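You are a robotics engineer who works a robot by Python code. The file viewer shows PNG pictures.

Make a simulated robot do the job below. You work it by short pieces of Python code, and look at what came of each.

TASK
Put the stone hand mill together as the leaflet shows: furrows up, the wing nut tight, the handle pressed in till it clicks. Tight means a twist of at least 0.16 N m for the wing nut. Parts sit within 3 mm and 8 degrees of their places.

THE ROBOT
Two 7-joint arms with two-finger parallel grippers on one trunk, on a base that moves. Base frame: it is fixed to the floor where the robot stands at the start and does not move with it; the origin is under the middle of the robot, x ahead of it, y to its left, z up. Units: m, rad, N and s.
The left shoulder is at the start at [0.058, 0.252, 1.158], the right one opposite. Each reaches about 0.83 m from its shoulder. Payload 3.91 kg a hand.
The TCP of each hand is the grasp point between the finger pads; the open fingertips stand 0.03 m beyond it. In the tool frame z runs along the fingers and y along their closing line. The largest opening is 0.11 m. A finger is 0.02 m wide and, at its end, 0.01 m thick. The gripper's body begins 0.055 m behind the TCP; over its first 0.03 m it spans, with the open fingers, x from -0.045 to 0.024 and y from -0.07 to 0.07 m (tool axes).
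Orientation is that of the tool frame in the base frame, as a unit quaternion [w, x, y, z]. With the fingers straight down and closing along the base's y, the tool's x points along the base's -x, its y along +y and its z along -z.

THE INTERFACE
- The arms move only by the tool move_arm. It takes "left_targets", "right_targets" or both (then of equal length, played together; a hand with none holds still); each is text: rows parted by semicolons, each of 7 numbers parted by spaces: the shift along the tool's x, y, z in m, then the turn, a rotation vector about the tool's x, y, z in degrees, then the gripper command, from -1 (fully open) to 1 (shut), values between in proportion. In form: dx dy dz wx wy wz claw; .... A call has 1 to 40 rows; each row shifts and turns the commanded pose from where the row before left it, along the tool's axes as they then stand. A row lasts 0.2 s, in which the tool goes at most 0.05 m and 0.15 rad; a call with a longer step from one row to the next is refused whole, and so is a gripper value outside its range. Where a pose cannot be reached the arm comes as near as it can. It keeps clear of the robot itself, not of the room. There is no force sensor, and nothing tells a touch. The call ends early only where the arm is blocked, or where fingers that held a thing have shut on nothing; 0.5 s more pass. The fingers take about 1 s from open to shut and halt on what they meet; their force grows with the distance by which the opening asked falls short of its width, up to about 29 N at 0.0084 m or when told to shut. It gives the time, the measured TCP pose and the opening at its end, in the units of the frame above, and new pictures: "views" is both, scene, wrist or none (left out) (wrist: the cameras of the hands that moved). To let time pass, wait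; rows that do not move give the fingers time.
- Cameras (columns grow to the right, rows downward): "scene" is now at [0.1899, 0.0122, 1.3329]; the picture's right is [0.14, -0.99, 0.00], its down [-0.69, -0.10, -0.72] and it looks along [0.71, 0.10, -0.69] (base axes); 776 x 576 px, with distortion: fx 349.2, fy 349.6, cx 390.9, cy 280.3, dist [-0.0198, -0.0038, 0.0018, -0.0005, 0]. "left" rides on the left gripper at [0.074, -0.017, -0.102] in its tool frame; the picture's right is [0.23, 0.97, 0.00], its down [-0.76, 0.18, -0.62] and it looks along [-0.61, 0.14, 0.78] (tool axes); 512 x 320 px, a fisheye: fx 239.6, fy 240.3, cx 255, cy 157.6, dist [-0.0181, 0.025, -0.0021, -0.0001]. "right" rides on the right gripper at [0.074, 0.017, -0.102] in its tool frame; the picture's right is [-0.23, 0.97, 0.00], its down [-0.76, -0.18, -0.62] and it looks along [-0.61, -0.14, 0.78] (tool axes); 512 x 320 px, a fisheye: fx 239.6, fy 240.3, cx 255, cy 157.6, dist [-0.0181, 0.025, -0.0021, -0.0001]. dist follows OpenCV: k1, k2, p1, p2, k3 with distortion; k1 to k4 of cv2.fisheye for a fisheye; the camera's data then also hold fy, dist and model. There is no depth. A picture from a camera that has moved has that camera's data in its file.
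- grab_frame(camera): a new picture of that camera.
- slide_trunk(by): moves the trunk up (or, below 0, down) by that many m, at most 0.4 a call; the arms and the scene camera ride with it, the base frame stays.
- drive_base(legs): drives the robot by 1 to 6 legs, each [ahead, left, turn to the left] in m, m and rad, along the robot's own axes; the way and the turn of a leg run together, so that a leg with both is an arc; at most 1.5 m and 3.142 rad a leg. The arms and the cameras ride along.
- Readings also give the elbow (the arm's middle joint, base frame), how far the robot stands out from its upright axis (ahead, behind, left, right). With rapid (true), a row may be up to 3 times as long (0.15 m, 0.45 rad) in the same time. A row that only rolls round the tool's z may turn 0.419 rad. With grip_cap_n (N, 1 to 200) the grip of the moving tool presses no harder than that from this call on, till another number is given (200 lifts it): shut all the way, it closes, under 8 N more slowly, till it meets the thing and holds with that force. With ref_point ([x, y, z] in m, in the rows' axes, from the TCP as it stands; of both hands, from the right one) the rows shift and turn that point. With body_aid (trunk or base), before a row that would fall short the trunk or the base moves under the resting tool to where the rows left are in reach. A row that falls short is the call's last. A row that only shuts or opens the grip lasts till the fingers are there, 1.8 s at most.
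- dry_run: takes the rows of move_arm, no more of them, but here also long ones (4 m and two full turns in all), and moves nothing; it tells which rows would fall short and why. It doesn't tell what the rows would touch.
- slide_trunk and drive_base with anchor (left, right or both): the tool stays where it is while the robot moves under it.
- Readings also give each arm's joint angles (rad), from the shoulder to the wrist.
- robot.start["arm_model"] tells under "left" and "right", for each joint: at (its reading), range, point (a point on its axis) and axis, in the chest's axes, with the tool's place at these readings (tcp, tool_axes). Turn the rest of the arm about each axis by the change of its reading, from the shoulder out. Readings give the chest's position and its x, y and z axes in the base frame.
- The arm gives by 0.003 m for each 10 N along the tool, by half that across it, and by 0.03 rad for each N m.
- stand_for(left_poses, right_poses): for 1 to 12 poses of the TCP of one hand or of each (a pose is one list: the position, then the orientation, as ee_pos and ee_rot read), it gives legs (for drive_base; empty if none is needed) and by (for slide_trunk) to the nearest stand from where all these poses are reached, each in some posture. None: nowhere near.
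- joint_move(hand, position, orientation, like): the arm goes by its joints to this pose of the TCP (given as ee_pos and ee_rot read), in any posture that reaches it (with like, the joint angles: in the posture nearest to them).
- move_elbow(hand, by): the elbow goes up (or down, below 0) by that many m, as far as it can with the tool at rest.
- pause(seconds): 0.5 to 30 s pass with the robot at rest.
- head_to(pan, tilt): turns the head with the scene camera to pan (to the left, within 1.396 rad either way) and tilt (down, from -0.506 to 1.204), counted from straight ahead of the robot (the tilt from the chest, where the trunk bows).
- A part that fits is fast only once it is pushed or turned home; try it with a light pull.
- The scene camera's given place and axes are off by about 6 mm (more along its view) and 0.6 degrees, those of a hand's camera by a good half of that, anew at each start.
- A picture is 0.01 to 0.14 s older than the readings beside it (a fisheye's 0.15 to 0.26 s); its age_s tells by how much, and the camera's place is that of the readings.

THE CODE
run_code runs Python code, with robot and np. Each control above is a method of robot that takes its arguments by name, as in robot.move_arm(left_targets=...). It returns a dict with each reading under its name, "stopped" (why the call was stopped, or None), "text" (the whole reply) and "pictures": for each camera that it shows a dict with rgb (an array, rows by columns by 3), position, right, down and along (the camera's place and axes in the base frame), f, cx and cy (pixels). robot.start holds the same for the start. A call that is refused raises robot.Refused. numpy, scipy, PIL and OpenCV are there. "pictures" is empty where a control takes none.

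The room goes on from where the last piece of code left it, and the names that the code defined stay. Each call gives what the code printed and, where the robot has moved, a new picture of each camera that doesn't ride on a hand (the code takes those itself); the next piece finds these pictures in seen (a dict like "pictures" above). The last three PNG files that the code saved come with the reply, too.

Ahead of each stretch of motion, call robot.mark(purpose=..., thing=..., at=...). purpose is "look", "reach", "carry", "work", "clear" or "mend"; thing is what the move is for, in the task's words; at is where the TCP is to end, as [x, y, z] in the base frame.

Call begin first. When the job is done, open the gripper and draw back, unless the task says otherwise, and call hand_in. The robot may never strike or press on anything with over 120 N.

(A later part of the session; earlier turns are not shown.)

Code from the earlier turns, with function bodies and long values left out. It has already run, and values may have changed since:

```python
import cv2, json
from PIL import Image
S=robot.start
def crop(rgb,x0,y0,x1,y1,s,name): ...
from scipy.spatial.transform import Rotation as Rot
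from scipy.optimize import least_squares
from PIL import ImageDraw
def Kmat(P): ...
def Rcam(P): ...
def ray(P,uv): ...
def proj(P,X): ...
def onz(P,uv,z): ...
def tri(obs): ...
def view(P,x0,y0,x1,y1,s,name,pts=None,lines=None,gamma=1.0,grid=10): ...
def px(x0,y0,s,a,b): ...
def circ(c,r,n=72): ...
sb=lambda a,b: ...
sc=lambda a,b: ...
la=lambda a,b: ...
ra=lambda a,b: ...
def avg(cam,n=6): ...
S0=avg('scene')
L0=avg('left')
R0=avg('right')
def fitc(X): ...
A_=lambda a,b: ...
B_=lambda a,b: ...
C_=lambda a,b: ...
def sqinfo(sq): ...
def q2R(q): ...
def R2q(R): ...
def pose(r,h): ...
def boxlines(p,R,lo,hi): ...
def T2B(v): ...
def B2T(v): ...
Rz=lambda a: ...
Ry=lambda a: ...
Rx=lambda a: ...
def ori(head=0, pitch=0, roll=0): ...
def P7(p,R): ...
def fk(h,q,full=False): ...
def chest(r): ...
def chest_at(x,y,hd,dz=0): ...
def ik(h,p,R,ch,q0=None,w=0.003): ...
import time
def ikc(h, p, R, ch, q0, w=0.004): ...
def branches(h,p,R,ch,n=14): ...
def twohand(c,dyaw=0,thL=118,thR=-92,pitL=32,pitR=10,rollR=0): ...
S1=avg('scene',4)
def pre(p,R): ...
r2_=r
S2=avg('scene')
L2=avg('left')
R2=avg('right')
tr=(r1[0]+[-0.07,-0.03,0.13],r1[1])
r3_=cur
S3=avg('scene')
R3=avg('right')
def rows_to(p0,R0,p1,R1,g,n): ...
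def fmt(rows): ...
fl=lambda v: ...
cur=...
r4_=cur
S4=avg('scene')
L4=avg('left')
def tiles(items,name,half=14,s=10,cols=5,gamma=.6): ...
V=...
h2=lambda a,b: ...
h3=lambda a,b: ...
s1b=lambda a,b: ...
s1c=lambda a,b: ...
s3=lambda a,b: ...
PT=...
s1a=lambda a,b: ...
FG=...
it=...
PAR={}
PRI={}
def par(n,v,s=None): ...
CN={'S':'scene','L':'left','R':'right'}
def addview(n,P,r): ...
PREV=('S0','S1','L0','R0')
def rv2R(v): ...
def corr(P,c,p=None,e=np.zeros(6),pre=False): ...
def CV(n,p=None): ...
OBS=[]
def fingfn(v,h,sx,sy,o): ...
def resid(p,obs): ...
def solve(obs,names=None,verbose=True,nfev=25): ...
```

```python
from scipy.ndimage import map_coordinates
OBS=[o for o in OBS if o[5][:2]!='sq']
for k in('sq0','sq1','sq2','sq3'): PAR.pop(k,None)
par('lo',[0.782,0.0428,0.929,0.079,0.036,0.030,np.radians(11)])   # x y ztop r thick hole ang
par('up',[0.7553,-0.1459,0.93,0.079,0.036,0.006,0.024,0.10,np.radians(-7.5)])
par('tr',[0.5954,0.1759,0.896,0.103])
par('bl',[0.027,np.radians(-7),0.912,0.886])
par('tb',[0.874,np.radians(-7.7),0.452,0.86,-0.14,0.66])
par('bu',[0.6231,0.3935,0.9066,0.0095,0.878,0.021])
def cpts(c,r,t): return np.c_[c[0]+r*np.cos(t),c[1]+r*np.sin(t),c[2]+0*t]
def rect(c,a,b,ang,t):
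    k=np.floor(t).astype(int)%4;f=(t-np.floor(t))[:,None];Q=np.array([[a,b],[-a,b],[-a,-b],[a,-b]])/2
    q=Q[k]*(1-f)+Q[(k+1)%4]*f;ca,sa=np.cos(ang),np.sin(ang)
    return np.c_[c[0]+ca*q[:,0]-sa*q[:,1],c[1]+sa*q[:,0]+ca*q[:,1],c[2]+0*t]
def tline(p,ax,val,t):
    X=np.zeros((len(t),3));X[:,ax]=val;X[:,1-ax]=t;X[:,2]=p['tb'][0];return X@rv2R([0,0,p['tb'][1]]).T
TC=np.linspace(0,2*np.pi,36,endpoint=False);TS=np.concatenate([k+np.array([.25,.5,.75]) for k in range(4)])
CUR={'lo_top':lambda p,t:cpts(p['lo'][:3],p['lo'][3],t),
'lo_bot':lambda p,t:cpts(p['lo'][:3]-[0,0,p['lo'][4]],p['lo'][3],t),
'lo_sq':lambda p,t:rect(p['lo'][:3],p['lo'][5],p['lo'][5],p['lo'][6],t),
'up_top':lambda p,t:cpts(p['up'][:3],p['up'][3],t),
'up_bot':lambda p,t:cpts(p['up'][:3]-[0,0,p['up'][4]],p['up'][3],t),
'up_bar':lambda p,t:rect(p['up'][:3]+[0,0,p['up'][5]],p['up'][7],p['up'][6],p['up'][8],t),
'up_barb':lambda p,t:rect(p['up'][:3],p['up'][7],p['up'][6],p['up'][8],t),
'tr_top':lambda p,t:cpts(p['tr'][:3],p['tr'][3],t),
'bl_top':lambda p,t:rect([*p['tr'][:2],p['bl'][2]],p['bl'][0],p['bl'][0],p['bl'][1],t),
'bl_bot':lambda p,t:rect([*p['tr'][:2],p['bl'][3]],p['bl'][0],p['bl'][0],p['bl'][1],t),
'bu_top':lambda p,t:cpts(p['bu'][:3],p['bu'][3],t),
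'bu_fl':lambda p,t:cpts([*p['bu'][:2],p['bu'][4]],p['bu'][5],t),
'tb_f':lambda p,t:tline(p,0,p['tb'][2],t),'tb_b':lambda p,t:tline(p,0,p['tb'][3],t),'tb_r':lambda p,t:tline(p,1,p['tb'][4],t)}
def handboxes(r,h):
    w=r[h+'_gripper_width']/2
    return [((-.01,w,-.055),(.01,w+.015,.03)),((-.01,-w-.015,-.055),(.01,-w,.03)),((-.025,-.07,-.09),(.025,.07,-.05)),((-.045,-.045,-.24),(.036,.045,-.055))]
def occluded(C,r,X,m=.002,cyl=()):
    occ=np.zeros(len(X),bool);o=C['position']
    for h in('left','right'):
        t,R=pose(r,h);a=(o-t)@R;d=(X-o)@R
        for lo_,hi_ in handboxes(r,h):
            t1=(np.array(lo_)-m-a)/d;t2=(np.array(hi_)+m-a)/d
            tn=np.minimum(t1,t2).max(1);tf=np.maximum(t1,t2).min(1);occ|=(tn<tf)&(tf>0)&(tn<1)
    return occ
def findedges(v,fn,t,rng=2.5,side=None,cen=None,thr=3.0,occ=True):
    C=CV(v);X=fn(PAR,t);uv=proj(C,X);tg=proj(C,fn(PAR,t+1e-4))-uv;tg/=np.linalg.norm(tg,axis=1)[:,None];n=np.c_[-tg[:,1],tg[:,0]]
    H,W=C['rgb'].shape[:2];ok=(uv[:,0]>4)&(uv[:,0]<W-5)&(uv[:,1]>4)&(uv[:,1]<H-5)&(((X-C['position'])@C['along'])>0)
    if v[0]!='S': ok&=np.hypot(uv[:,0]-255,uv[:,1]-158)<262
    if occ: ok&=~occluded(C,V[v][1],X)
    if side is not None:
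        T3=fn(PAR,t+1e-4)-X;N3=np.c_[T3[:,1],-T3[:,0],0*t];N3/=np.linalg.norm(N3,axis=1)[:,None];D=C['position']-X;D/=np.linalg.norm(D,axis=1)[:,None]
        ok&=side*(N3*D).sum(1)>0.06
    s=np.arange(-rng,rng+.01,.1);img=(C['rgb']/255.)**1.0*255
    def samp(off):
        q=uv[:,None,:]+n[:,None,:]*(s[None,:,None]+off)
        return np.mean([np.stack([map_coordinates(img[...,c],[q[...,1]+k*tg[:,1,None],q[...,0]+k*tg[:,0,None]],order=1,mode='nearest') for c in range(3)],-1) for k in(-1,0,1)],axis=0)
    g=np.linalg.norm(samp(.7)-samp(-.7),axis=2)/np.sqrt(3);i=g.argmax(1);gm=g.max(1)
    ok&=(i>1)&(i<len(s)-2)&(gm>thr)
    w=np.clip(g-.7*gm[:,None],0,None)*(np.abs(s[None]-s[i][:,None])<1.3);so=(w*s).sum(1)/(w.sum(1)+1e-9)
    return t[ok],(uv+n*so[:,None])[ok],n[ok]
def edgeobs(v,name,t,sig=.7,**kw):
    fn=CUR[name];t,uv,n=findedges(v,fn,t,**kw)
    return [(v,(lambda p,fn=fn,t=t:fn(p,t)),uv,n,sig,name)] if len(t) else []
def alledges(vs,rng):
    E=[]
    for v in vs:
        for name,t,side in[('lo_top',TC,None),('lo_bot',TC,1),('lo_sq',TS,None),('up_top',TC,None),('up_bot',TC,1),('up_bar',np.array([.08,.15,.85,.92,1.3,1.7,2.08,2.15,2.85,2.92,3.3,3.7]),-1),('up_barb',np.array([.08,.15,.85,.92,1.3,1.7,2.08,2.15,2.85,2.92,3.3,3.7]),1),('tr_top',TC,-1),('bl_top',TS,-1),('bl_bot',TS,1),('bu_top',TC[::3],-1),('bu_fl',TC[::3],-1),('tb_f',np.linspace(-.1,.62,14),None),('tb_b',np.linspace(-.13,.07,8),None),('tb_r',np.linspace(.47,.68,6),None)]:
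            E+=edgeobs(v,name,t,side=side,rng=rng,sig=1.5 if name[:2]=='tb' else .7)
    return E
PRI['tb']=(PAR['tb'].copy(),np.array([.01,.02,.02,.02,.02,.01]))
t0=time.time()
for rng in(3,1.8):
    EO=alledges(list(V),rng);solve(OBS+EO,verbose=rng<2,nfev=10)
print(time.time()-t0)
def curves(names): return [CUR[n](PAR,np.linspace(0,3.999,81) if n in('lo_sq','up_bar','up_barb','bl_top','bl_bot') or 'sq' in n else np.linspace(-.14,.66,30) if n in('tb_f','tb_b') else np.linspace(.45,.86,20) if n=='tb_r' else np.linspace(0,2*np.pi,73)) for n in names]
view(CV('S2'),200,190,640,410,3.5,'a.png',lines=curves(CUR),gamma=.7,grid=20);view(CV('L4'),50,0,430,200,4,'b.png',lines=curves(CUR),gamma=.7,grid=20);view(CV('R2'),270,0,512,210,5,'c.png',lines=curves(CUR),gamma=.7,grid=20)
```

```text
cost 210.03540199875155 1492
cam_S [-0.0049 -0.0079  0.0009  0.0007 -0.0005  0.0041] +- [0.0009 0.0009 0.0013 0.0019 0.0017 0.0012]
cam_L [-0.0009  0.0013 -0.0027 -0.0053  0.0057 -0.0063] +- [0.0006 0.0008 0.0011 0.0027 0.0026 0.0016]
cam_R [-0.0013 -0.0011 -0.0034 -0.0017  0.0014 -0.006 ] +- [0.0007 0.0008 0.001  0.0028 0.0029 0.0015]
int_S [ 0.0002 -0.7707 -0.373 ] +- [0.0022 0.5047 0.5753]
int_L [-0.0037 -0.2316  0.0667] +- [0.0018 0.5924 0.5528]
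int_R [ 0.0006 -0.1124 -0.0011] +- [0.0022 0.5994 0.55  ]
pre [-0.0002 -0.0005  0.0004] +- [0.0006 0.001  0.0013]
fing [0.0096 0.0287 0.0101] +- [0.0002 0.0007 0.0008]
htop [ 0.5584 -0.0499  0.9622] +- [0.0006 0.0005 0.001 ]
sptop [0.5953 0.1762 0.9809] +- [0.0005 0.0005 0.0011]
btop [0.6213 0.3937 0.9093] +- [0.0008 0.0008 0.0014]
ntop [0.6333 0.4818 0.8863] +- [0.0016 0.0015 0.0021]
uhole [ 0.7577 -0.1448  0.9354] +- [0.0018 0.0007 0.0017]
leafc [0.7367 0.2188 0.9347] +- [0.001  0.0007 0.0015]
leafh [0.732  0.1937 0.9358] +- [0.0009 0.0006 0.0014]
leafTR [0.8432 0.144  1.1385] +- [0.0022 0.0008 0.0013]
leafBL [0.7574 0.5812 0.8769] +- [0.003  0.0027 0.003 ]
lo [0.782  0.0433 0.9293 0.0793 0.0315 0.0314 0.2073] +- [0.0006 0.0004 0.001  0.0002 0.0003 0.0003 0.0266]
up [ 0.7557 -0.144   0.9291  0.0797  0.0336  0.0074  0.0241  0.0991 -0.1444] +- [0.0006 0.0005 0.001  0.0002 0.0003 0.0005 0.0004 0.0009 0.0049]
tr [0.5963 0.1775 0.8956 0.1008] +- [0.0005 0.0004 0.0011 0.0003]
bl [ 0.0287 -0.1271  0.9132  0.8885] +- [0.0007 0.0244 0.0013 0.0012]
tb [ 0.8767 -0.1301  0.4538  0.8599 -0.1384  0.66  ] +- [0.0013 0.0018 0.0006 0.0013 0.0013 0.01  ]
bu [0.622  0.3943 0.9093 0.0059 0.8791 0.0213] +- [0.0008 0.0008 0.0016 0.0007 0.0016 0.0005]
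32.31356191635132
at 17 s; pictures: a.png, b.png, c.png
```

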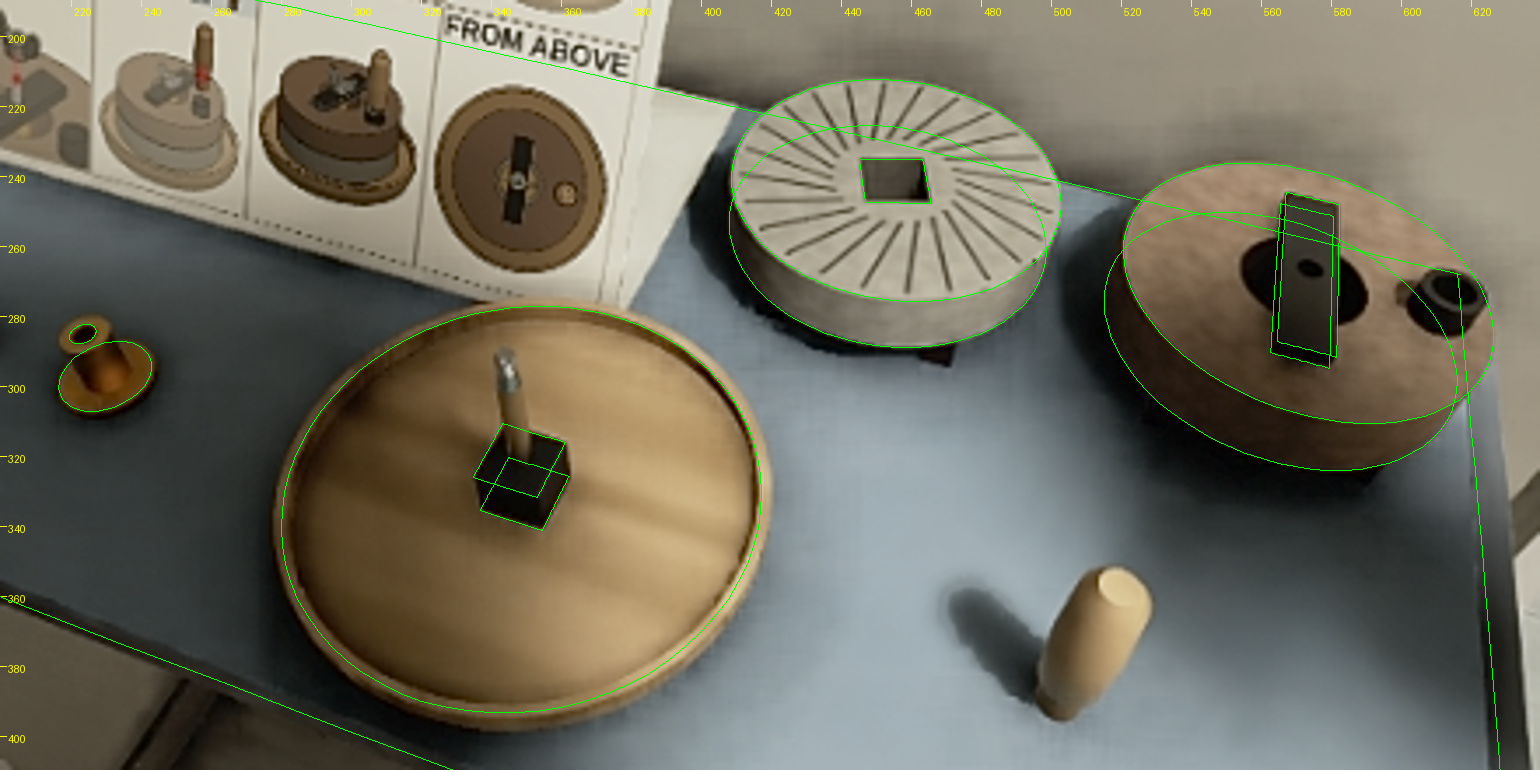

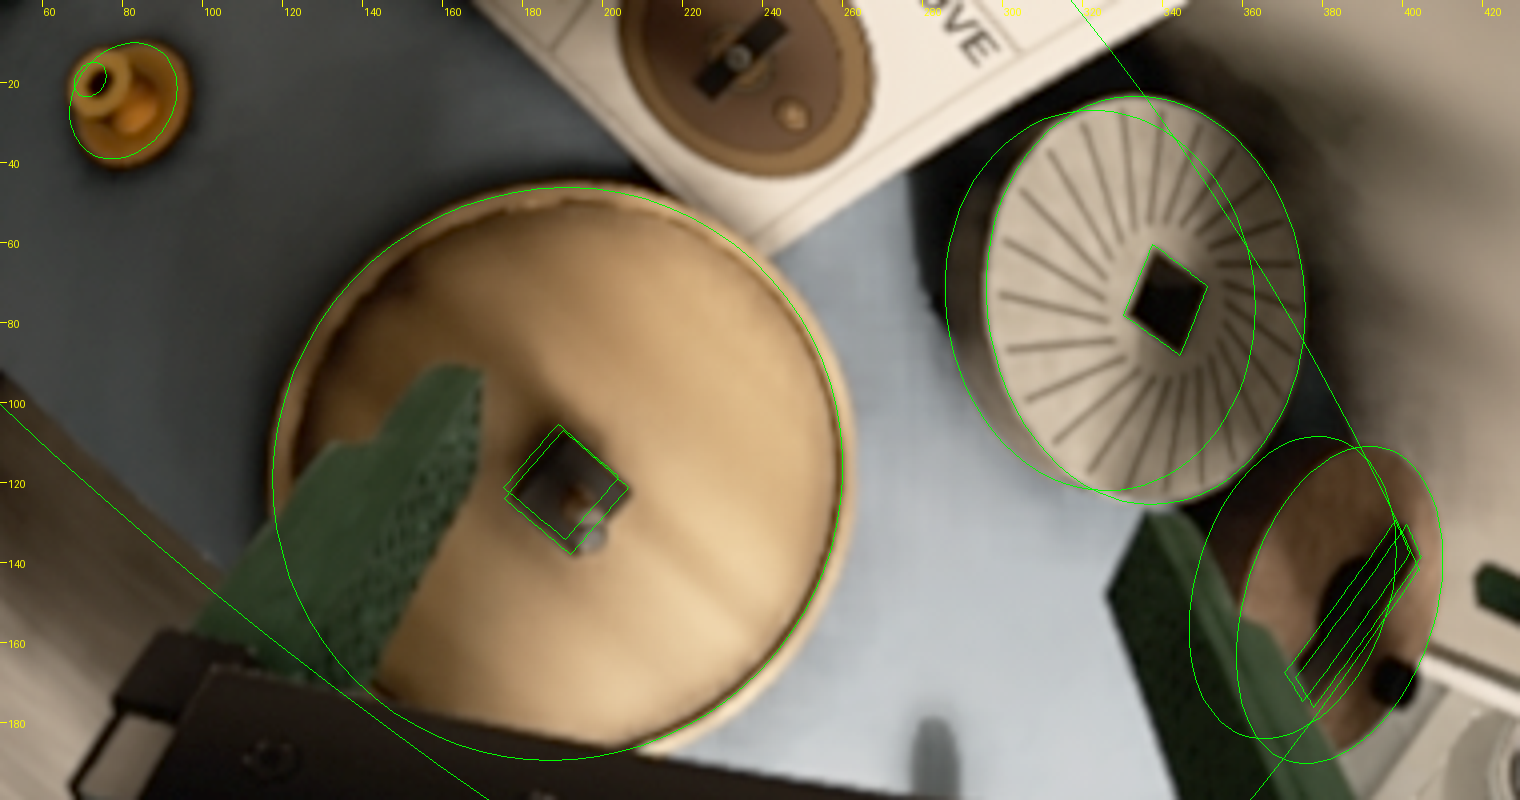

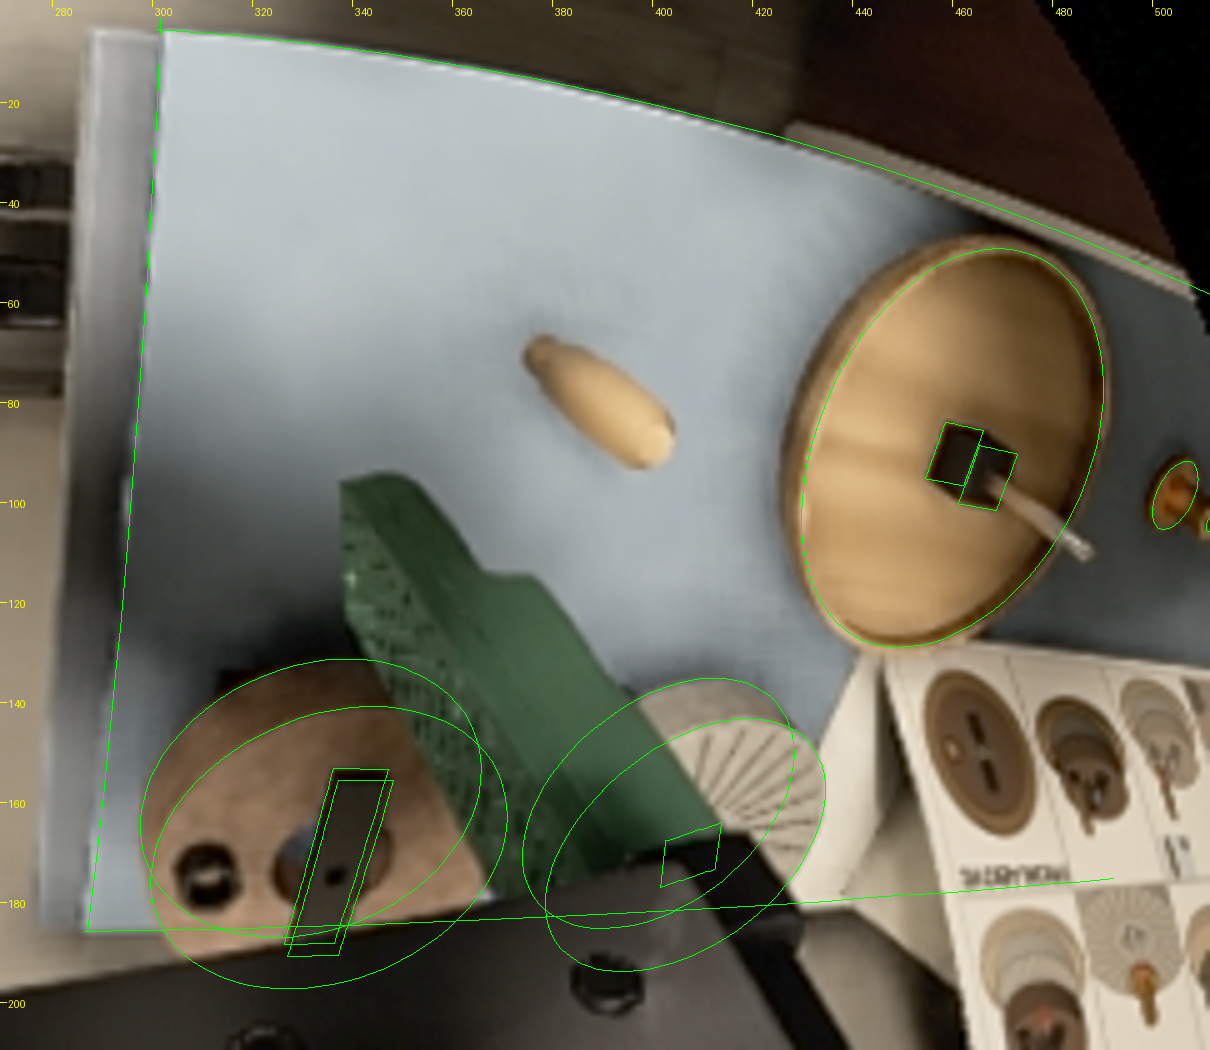

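```python
L5=avg('left');R5=avg('right');S5=avg('scene')
print(L5['position'],L4['position'],L5['along'],L4['along'],L5['age_s'])
def shift(A,B,box):
    x0,y0,x1,y1=box;a=A['rgb'][y0:y1,x0:x1].mean(2).astype(np.float32);b=B['rgb'][y0:y1,x0:x1].mean(2).astype(np.float32)
    return cv2.findTransformECC(a,b,np.eye(2,3,dtype=np.float32),cv2.MOTION_TRANSLATION)[1][:,2]
print(shift(L4,L5,(55,0,110,50)),shift(L4,L5,(290,20,380,120)),shift(R3,R5,(120,100,170,128)))
addview('L4',L5,r4_);addview('R3',R5,r4_)
PAR['tr'][3]=0.105;PAR['tr'][2]=0.897;PAR['tr'][:2]=[0.5953,0.1762];PAR['bu'][:]=[0.623,0.3935,0.907,0.010,0.88,0.021]
PAR['cam_S']=np.array([-0.007,-0.008,0.0014,-0.0016,0.0052,0.0035])
solve(OBS,names=[n for n in PAR if n not in('lo','up','tr','bl','tb','bu')],verbose=False)
for rng in(2.,1.6):
    EO=alledges(list(V),rng);solve(OBS+EO,verbose=rng<2,nfev=10)
for v in V: print(v,PAR['v_'+v])
view(CV('S2'),200,190,640,410,3.5,'a.png',lines=curves(CUR),gamma=.7,grid=20);view(CV('L4'),50,0,430,200,4,'b.png',lines=curves(CUR),gamma=.7,grid=20);view(CV('L2'),0,0,330,200,4.5,'c.png',lines=curves(CUR),gamma=.7,grid=20)
```

```text
[0.6239 0.2204 1.2169] [0.6239 0.2204 1.2169] [-0.0552 -0.4255 -0.9033] [-0.0552 -0.4255 -0.9033] 0.191
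[-0.0001 -0.0009] [0.0006 0.0017] [-0.0813 -0.0735]
cost 151.70259623501053 1453
cam_S [-0.0054 -0.0072  0.001   0.0005  0.0014  0.003 ] +- [0.0009 0.0009 0.0013 0.0019 0.0017 0.0012]
cam_L [-0.0013  0.0015 -0.0052 -0.0044  0.0058 -0.0056] +- [0.0006 0.0008 0.0011 0.0027 0.0026 0.0016]
cam_R [-0.0014 -0.001  -0.0032 -0.0014  0.0017 -0.0049] +- [0.0007 0.0008 0.001  0.0028 0.0029 0.0015]
int_S [ 0.0013 -0.5617 -0.1442] +- [0.0022 0.5026 0.5766]
int_L [-0.0011 -0.2422  0.0925] +- [0.0018 0.5942 0.5528]
int_R [ 0.0009 -0.2391  0.2626] +- [0.0022 0.598  0.5484]
pre [-0.0004 -0.0005  0.0002] +- [0.0006 0.001  0.0013]
fing [0.0096 0.0289 0.0103] +- [0.0002 0.0007 0.0008]
htop [ 0.5584 -0.05    0.9618] +- [0.0006 0.0005 0.001 ]
sptop [0.5951 0.1763 0.9806] +- [0.0005 0.0005 0.0011]
btop [0.6223 0.394  0.9075] +- [0.0008 0.0008 0.0014]
ntop [0.6341 0.482  0.8848] +- [0.0016 0.0014 0.002 ]
uhole [ 0.7568 -0.1448  0.9358] +- [0.0018 0.0007 0.0017]
leafc [0.7376 0.2196 0.9333] +- [0.001  0.0006 0.0015]
leafh [0.7328 0.1943 0.9346] +- [0.0009 0.0006 0.0014]
leafTR [0.8431 0.144  1.138 ] +- [0.0022 0.0008 0.0013]
leafBL [0.7588 0.5817 0.8748] +- [0.0029 0.0027 0.0029]
lo [0.7827 0.0431 0.9284 0.0795 0.0314 0.0315 0.2069] +- [0.0006 0.0004 0.001  0.0002 0.0003 0.0003 0.0265]
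up [ 0.7558 -0.1442  0.9289  0.0797  0.0336  0.0072  0.0245  0.0994 -0.143 ] +- [0.0006 0.0005 0.001  0.0002 0.0003 0.0005 0.0004 0.0009 0.0048]
tr [0.5958 0.1763 0.8945 0.1045] +- [0.0005 0.0004 0.0011 0.0003]
bl [ 0.0296 -0.1385  0.9128  0.8898] +- [0.0006 0.0224 0.0012 0.0012]
tb [ 0.8753 -0.1299  0.4544  0.861  -0.1367  0.66  ] +- [0.0013 0.0019 0.0006 0.0014 0.0014 0.01  ]
bu [0.6229 0.3942 0.9062 0.011  0.8772 0.0217] +- [0.0007 0.0007 0.0015 0.0005 0.0015 0.0005]
S0 [-0.0001 -0.0001  0.      0.0011 -0.0002  0.0002]
S1 [-0.0002  0.0001 -0.0002 -0.0014 -0.0004  0.0002]
L0 [ 0.0001  0.      0.     -0.0004  0.0005 -0.0002]
R0 [ 0.0001 -0.0002 -0.0002  0.001   0.0008 -0.0009]
S2 [ 0.0001 -0.      0.      0.0001  0.0002  0.    ]
L2 [ 0.0001  0.0003 -0.     -0.0011  0.001   0.0007]
R2 [ 0.     -0.0004  0.      0.0004 -0.0004  0.    ]
S3 [-0.     -0.      0.0001  0.0001  0.0004 -0.    ]
R3 [-0.0001  0.0006  0.0001 -0.0015 -0.0003  0.0005]
S4 [ 0.0002  0.      0.0001  0.0001  0.0001 -0.0003]
L4 [-0.0002 -0.0003 -0.0001  0.0011 -0.0009 -0.001 ]
at 17 s; pictures: a.png, b.png, c.png
```

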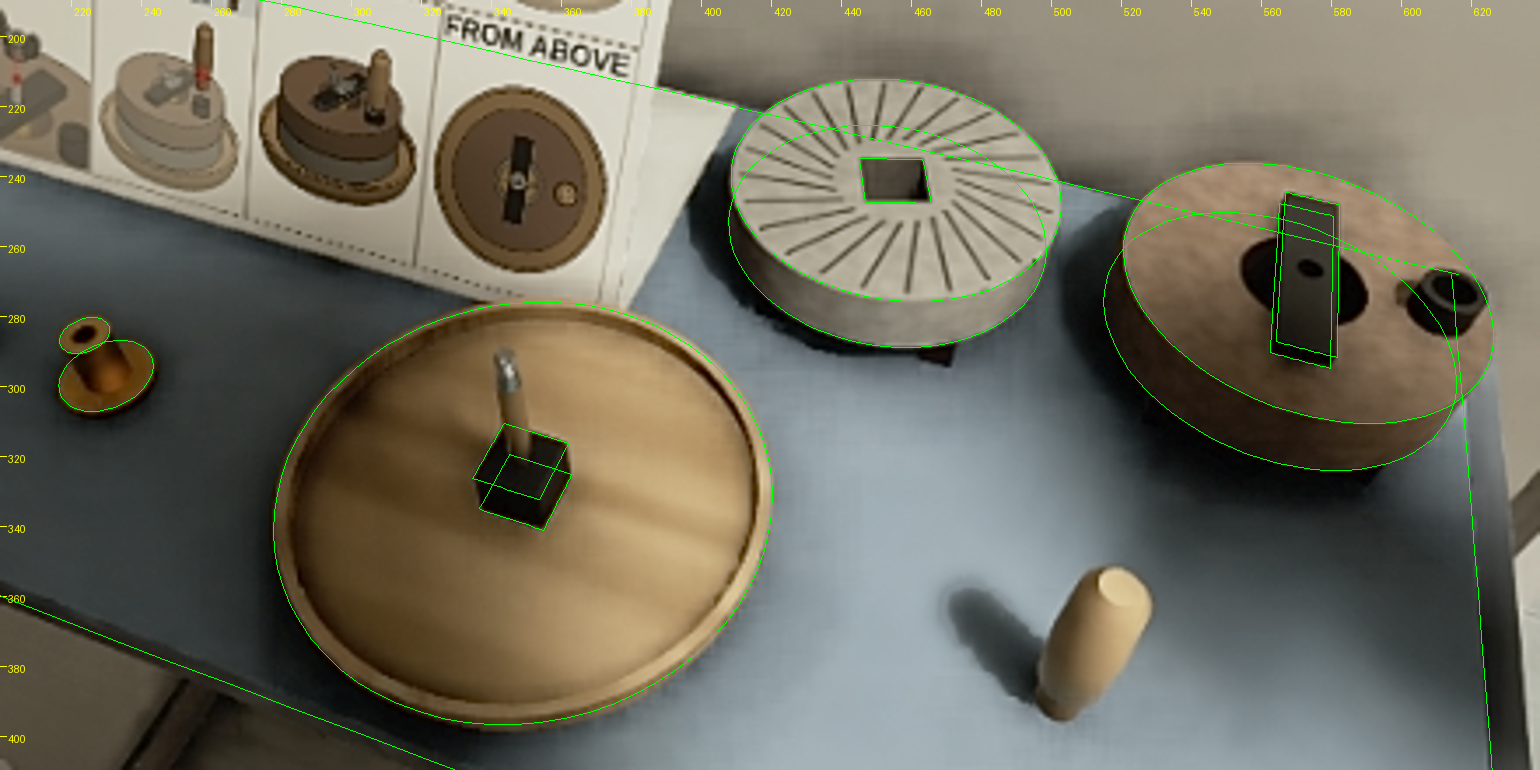

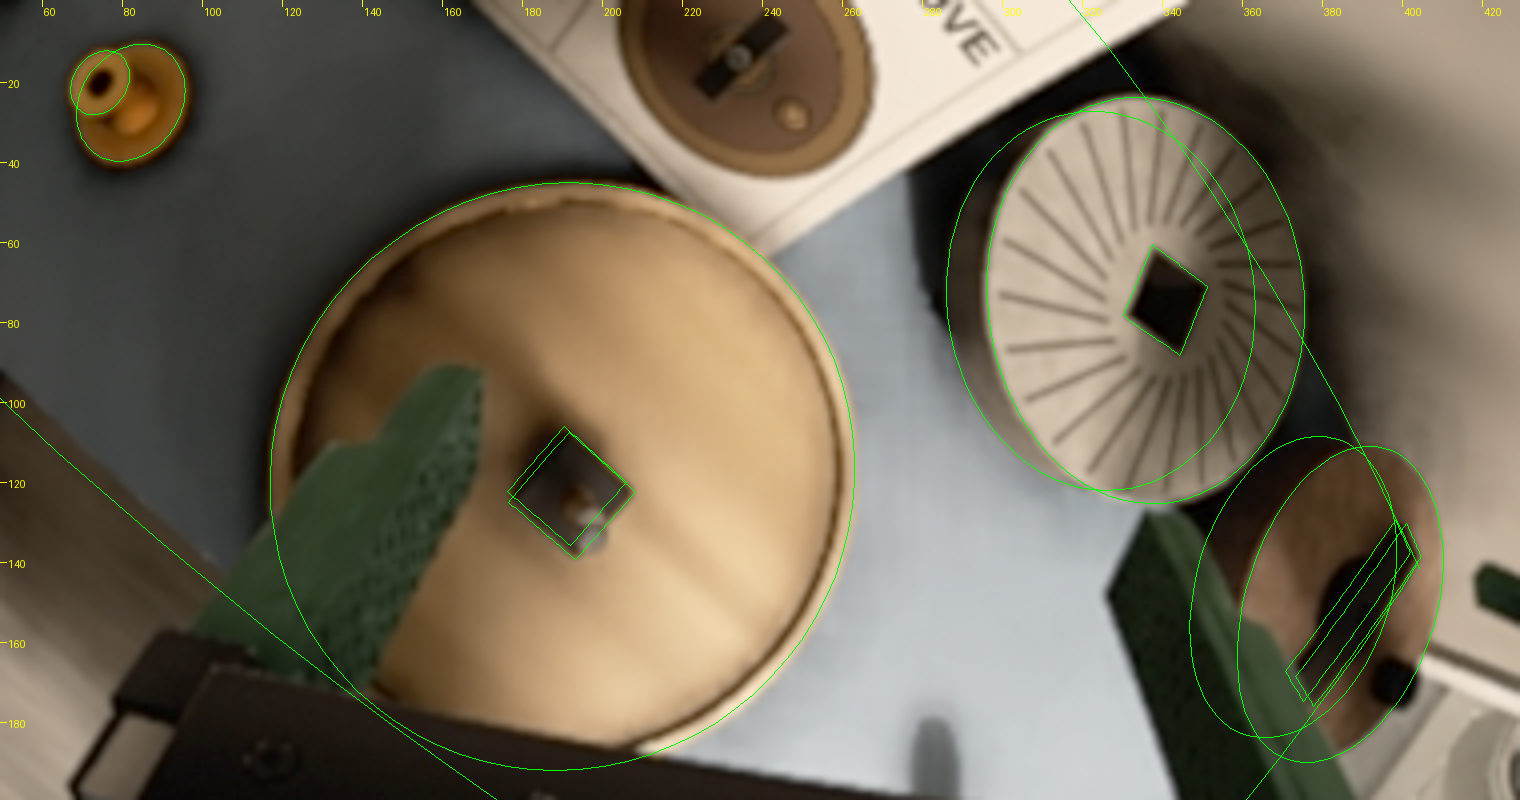

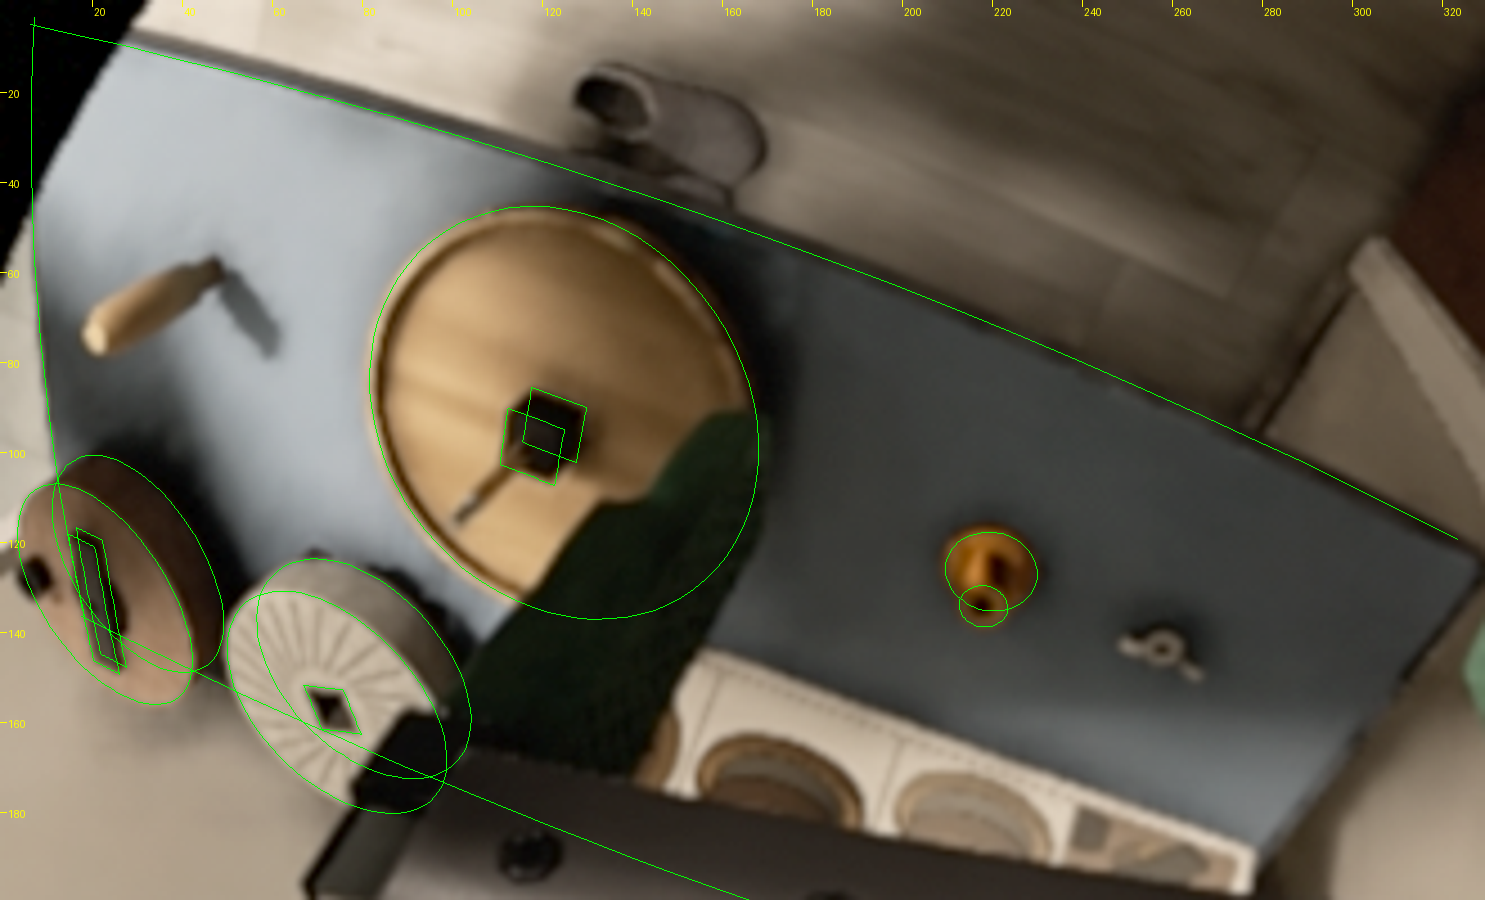

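```python
TA=PAR['tb'][1];RT=rv2R([0,0,TA]);TAd=np.degrees(TA)
def boxpts(lo_,hi_,st=.004):
    g=[np.linspace(a,b,max(2,int(np.ceil((b-a)/st))+1)) for a,b in zip(lo_,hi_)];G=np.stack(np.meshgrid(*g,indexing='ij'),-1)
    m=np.ones(G.shape[:3],bool);m[1:-1,1:-1,1:-1]=False;return G[m]
def fingerpts(w):
    w=w/2;B=[((-.01,w,.008),(.01,w+.01,.0295)),((-.01,w,-.05),(.01,w+.015,.008))];P=np.vstack([boxpts(*b,.002) for b in B]);return P,P*[1,-1,1]
def bodypts(h):
    cy=-.017 if h=='left' else .017
    return np.vstack([boxpts((-.025,-.055,-.09),(.025,.055,-.05)),boxpts((-.045,-.022,-.1),(0,.022,-.055)),boxpts((.06,cy-.02,-.125),(.098,cy+.02,-.088)),np.vstack([cpts([0,0,z],.037 if z>-.15 else .052,TC) for z in np.arange(-.235,-.09,.01)])])
lfn=np.cross(PAR['leafBL']-PAR['leafc'],PAR['leafTR']-PAR['leafc']);lfn/=np.linalg.norm(lfn);lfy=T2B([0,1,0]);lfy=lfy-lfn*(lfy@lfn);lfy/=np.linalg.norm(lfy);lfu=np.cross(lfn,lfy);lfu*=np.sign(lfu[2])
print('leaflet',B2T(lfn),B2T(PAR['leafTR']),B2T(PAR['leafBL']))
def d_leaf(X):
    d=X-PAR['leafTR'];return np.sqrt((d@lfn)**2+np.minimum(d@lfy,0)**2+np.maximum(d@lfu,0)**2)
def d_cyl(X,c,r,z0,z1):
    a=np.hypot(X[:,0]-c[0],X[:,1]-c[1])-r;b=np.maximum(X[:,2]-z1,z0-X[:,2]);return np.where((a<0)&(b<0),np.maximum(a,b),np.hypot(np.maximum(a,0),np.maximum(b,0)))
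def clear(h,p,R,w):
    X=p+np.vstack([*fingerpts(w),bodypts(h)])@R.T
    return {k:round(float(v.min()),3) for k,v in dict(leaf=d_leaf(X),wall=0.875-B2T(X)[:,0],upper=d_cyl(X,PAR['up'],.08,.87,.937),spin=d_cyl(X,PAR['tr'],.006,.87,.981),handle=d_cyl(X,PAR['htop'],.016,.87,.962)).items()}
def grip2(thL,thR,pitL,hdL,pitR,w,hL,hR,rollL=180):
    c=PAR['lo'][:3].copy();zb=c[2]-0.032;out=[]
    RL=ori(TAd+hdL,pitL,rollL);uL=Rz(TAd+thL)@[1,0,0];pL=np.r_[c[:2],zb+hL]+uL*.08-RL@[.01,.01,.0295]
    RR=ori(TAd+thR+180,pitR,180);uR=Rz(TAd+thR)@[1,0,0];pR=np.r_[c[:2],zb+hR]+uR*np.sqrt(.08**2-w*w/4)-RR@[.01,0,.0295]
    return (pL,RL),(pR,RR)
for a in [(110,-85,32,15,10,.09,.019,.014),(112,-85,28,5,10,.09,.019,.014),(112,-85,25,10,10,.09,.018,.014),(115,-83,25,5,10,.09,.018,.014),(115,-83,28,10,10,.09,.018,.014),(118,-80,22,5,10,.09,.018,.014),(120,-78,22,10,10,.09,.018,.014)]:
    gl,gr=grip2(*a);X=gl[0]+np.vstack(fingerpts(0))@gl[1].T;rr=np.hypot(*(X[:,:2]-PAR['lo'][:2]).T)
    print(a,clear('left',*gl,0),clear('right',*gr,a[5]),'pen',d_cyl(X,PAR['lo'],.08,.8964,.9284).min().round(4),'low over rim',(X[rr>.097,2].min()-.8964).round(4))
```

```text
leaflet [ 0.8706 -0.0171 -0.4916] [0.8173 0.2519 1.138 ] [0.6771 0.6751 0.8748]
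(110, -85, 32, 15, 10, 0.09, 0.019, 0.014) {'leaf': 0.015, 'wall': 0.122, 'upper': 0.141, 'spin': 0.06, 'handle': 0.154} {'leaf': 0.108, 'wall': 0.036, 'upper': 0.02, 'spin': 0.229, 'handle': 0.144} pen -0.0001 low over rim 0.0084
(112, -85, 28, 5, 10, 0.09, 0.019, 0.014) {'leaf': 0.011, 'wall': 0.113, 'upper': 0.152, 'spin': 0.06, 'handle': 0.163} {'leaf': 0.108, 'wall': 0.036, 'upper': 0.02, 'spin': 0.229, 'handle': 0.144} pen 0.0 low over rim 0.0096
(112, -85, 25, 10, 10, 0.09, 0.018, 0.014) {'leaf': 0.006, 'wall': 0.106, 'upper': 0.147, 'spin': 0.067, 'handle': 0.164} {'leaf': 0.108, 'wall': 0.036, 'upper': 0.02, 'spin': 0.229, 'handle': 0.144} pen 0.0 low over rim 0.0095
(115, -83, 25, 5, 10, 0.09, 0.018, 0.014) {'leaf': 0.007, 'wall': 0.109, 'upper': 0.151, 'spin': 0.063, 'handle': 0.163} {'leaf': 0.108, 'wall': 0.033, 'upper': 0.018, 'spin': 0.229, 'handle': 0.148} pen 0.0 low over rim 0.0095
(115, -83, 28, 10, 10, 0.09, 0.018, 0.014) {'leaf': 0.014, 'wall': 0.117, 'upper': 0.147, 'spin': 0.058, 'handle': 0.156} {'leaf': 0.108, 'wall': 0.033, 'upper': 0.018, 'spin': 0.229, 'handle': 0.148} pen 0.0 low over rim 0.0086
(118, -80, 22, 5, 10, 0.09, 0.018, 0.014) {'leaf': 0.004, 'wall': 0.105, 'upper': 0.15, 'spin': 0.067, 'handle': 0.164} {'leaf': 0.107, 'wall': 0.028, 'upper': 0.015, 'spin': 0.229, 'handle': 0.152} pen 0.0 low over rim 0.0105
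(120, -78, 22, 10, 10, 0.09, 0.018, 0.014) {'leaf': 0.008, 'wall': 0.109, 'upper': 0.146, 'spin': 0.065, 'handle': 0.16} {'leaf': 0.106, 'wall': 0.025, 'upper': 0.013, 'spin': 0.229, 'handle': 0.155} pen 0.0 low over rim 0.0105
at 17 s; pictures: none, as the robot has not moved
```

```python
from scipy.interpolate import PchipInterpolator
from scipy.spatial.transform import Slerp
CMD={'left':[np.array([0.62,0.17,1.10]),ori(-3,28,150),-1.],'right':[tr[0].copy(),tr[1].copy(),-1.]}
gw=lambda w:float(np.clip(1-2*w/0.11,-1,1))
def ang(Ra,Rb): return np.linalg.norm(Rot.from_matrix(Ra.T@Rb).as_rotvec())
def ease(n):
    t=np.arange(1,n+1)/n; return 0.35*t+0.65*t*t*(3-2*t)
def path(h,wps,n=None,v=0.16,wv=0.5):
    W=[CMD[h]]+[list(w) for w in wps]
    d=[max(np.linalg.norm(np.array(b[0])-a[0])/v,ang(a[1],b[1])/wv,1e-3) for a,b in zip(W[:-1],W[1:])];s=np.r_[0,np.cumsum(d)]
    n=n or max(1,int(np.ceil(s[-1]/.2)));u=np.clip(ease(n)*s[-1],0,s[-1])
    P=PchipInterpolator(s,np.array([w[0] for w in W]))(u);R=Slerp(s,Rot.from_matrix([w[1] for w in W]))(u).as_matrix();G=np.interp(u,s,[w[2] for w in W])
    return [[P[i],R[i],G[i]] for i in range(n)]
def torows(h,seq):
    p,R,g=CMD[h];rows=[]
    for p1,R1,g1 in seq:
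        rows.append(list(R.T@(np.array(p1)-p))+list(np.degrees(Rot.from_matrix(R.T@R1).as_rotvec()))+[float(np.clip(g1,-1,1))]);p,R=np.array(p1),R1
    return rows
def status(hs=('left','right')):
    print('t',cur['time'],'stopped',cur['stopped'],'chest',cur['chest position'])
    for h in hs:
        p,R=pose(cur,h);print(' ',h,p,'meas-cmd mm',((p-CMD[h][0])*1e3).round(1),'rot deg',np.degrees(Rot.from_matrix(R@CMD[h][1].T).as_rotvec()).round(2),'w',cur[h+'_gripper_width'],'q',cur[h+'_joint angles'],'elb',B2T(cur[h+'_elbow']).round(2))
    extra=[l for l in cur['text'].split('\n') if l.split(':')[0] not in cur]
    if extra: print('  TEXT',extra)
def play(dry=False,**kw):
    seqs={h:kw.pop(h) for h in('left','right') if h in kw};a={h+'_targets':fmt(torows(h,s)) for h,s in seqs.items()}
    if dry: t=robot.dry_run(**a)['text'];print('dry:',t);return t.startswith('every row')
    global cur
    cur=robot.move_arm(**a,**kw)
    for h,s in seqs.items(): CMD[h]=[np.array(s[-1][0]),np.array(s[-1][1]),s[-1][2]]
    status(tuple(seqs));return cur['stopped'] is None
NV=[5]
def snap(cams='SLR',n=5):
    NV[0]+=1;out=[]
    for c in cams: addview(c+str(NV[0]),avg(CN[c],n),cur);out.append(c+str(NV[0]))
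    print(out);return out
def fingl(h,r=None):
    r=r or cur;p,R=pose(r,h);w=r[h+'_gripper_width']/2
    return boxlines(p,R,(-.01,w,-.03),(.01,w+.01,.0295))+boxlines(p,R,(-.01,-w-.01,-.03),(.01,-w,.0295))
thL,thR,WV=114,-81,.09
gl,gr=grip2(thL,thR,29,8,10,WV,.018,.016)
uL=Rz(TAd+thL)@[1,0,0];uR=Rz(TAd+thR)@[1,0,0]
aL=gl[0]+uL*.004-gl[1][:,2]*.04;aR=gr[0]+uR*.005-gr[1][:,2]*.04
sl=path('left',[(aL-gl[1][:,2]*.04,gl[1],.6),(aL,gl[1],1)],n=12);sr=path('right',[(aR+[0,0,.03],gr[1],gw(WV)),(aR,gr[1],gw(WV))],n=12)
for i in range(3,12,2): print(clear('left',*sl[i][:2],(1-sl[i][2])*.055),clear('right',*sr[i][:2],.11))
ok=play(dry=True,left=sl+[[gl[0]-uL*.007,gl[1],1]],right=sr+[[gr[0]+uL*.007,gr[1],gw(WV)]])
if ok:
    robot.mark(purpose='reach',thing='lower stone',at=fl(gr[0]))
    play(left=sl,right=sr)
    vs=snap()
    fg=fingl('left')+fingl('right')
    view(CV(vs[0]),300,120,620,340,4.5,'a.png',lines=curves(['lo_top','lo_sq'])+fg,gamma=.6,grid=20);view(CV(vs[1]),100,0,512,260,3.5,'b.png',lines=curves(['lo_top','lo_sq','tr_top'])+fg,gamma=.6,grid=20);view(CV(vs[2]),60,0,472,260,3.5,'c.png',lines=curves(['lo_top','up_top'])+fingl('right'),gamma=.6,grid=20)
```

```text
{'leaf': 0.109, 'wall': 0.211, 'upper': 0.211, 'spin': 0.067, 'handle': 0.189} {'leaf': 0.136, 'wall': 0.055, 'upper': 0.082, 'spin': 0.229, 'handle': 0.123}
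{'leaf': 0.08, 'wall': 0.189, 'upper': 0.193, 'spin': 0.073, 'handle': 0.18} {'leaf': 0.121, 'wall': 0.03, 'upper': 0.068, 'spin': 0.235, 'handle': 0.14}
{'leaf': 0.045, 'wall': 0.166, 'upper': 0.185, 'spin': 0.068, 'handle': 0.164} {'leaf': 0.114, 'wall': 0.019, 'upper': 0.048, 'spin': 0.24, 'handle': 0.147}
{'leaf': 0.018, 'wall': 0.149, 'upper': 0.181, 'spin': 0.055, 'handle': 0.159} {'leaf': 0.114, 'wall': 0.018, 'upper': 0.029, 'spin': 0.241, 'handle': 0.143}
{'leaf': 0.014, 'wall': 0.139, 'upper': 0.17, 'spin': 0.054, 'handle': 0.158} {'leaf': 0.115, 'wall': 0.018, 'upper': 0.016, 'spin': 0.241, 'handle': 0.141}
dry: every row is in reach
t 19.7 stopped None chest [0.1788, 0.0253, 1.1664]
  left [0.7142 0.1316 0.9698] meas-cmd mm [-2.  -1.6 -0.5] rot deg [-0.06  0.15  0.14] w 0.0 q [2.047, 0.398, -1.696, 1.684, 1.115, -1.299, -1.84] elb [0.43 0.46 1.17]
  right [ 0.785  -0.0493  0.9796] meas-cmd mm [-0.2  0.7  0.5] rot deg [-0.02  0.12 -0.17] w 0.091 q [2.023, 0.339, -1.587, 1.042, -1.421, 1.454, -0.815] elb [ 0.58 -0.2   1.16]
['S6', 'L6', 'R6']
at 20 s; pictures: scene, a.png, b.png, c.png
```

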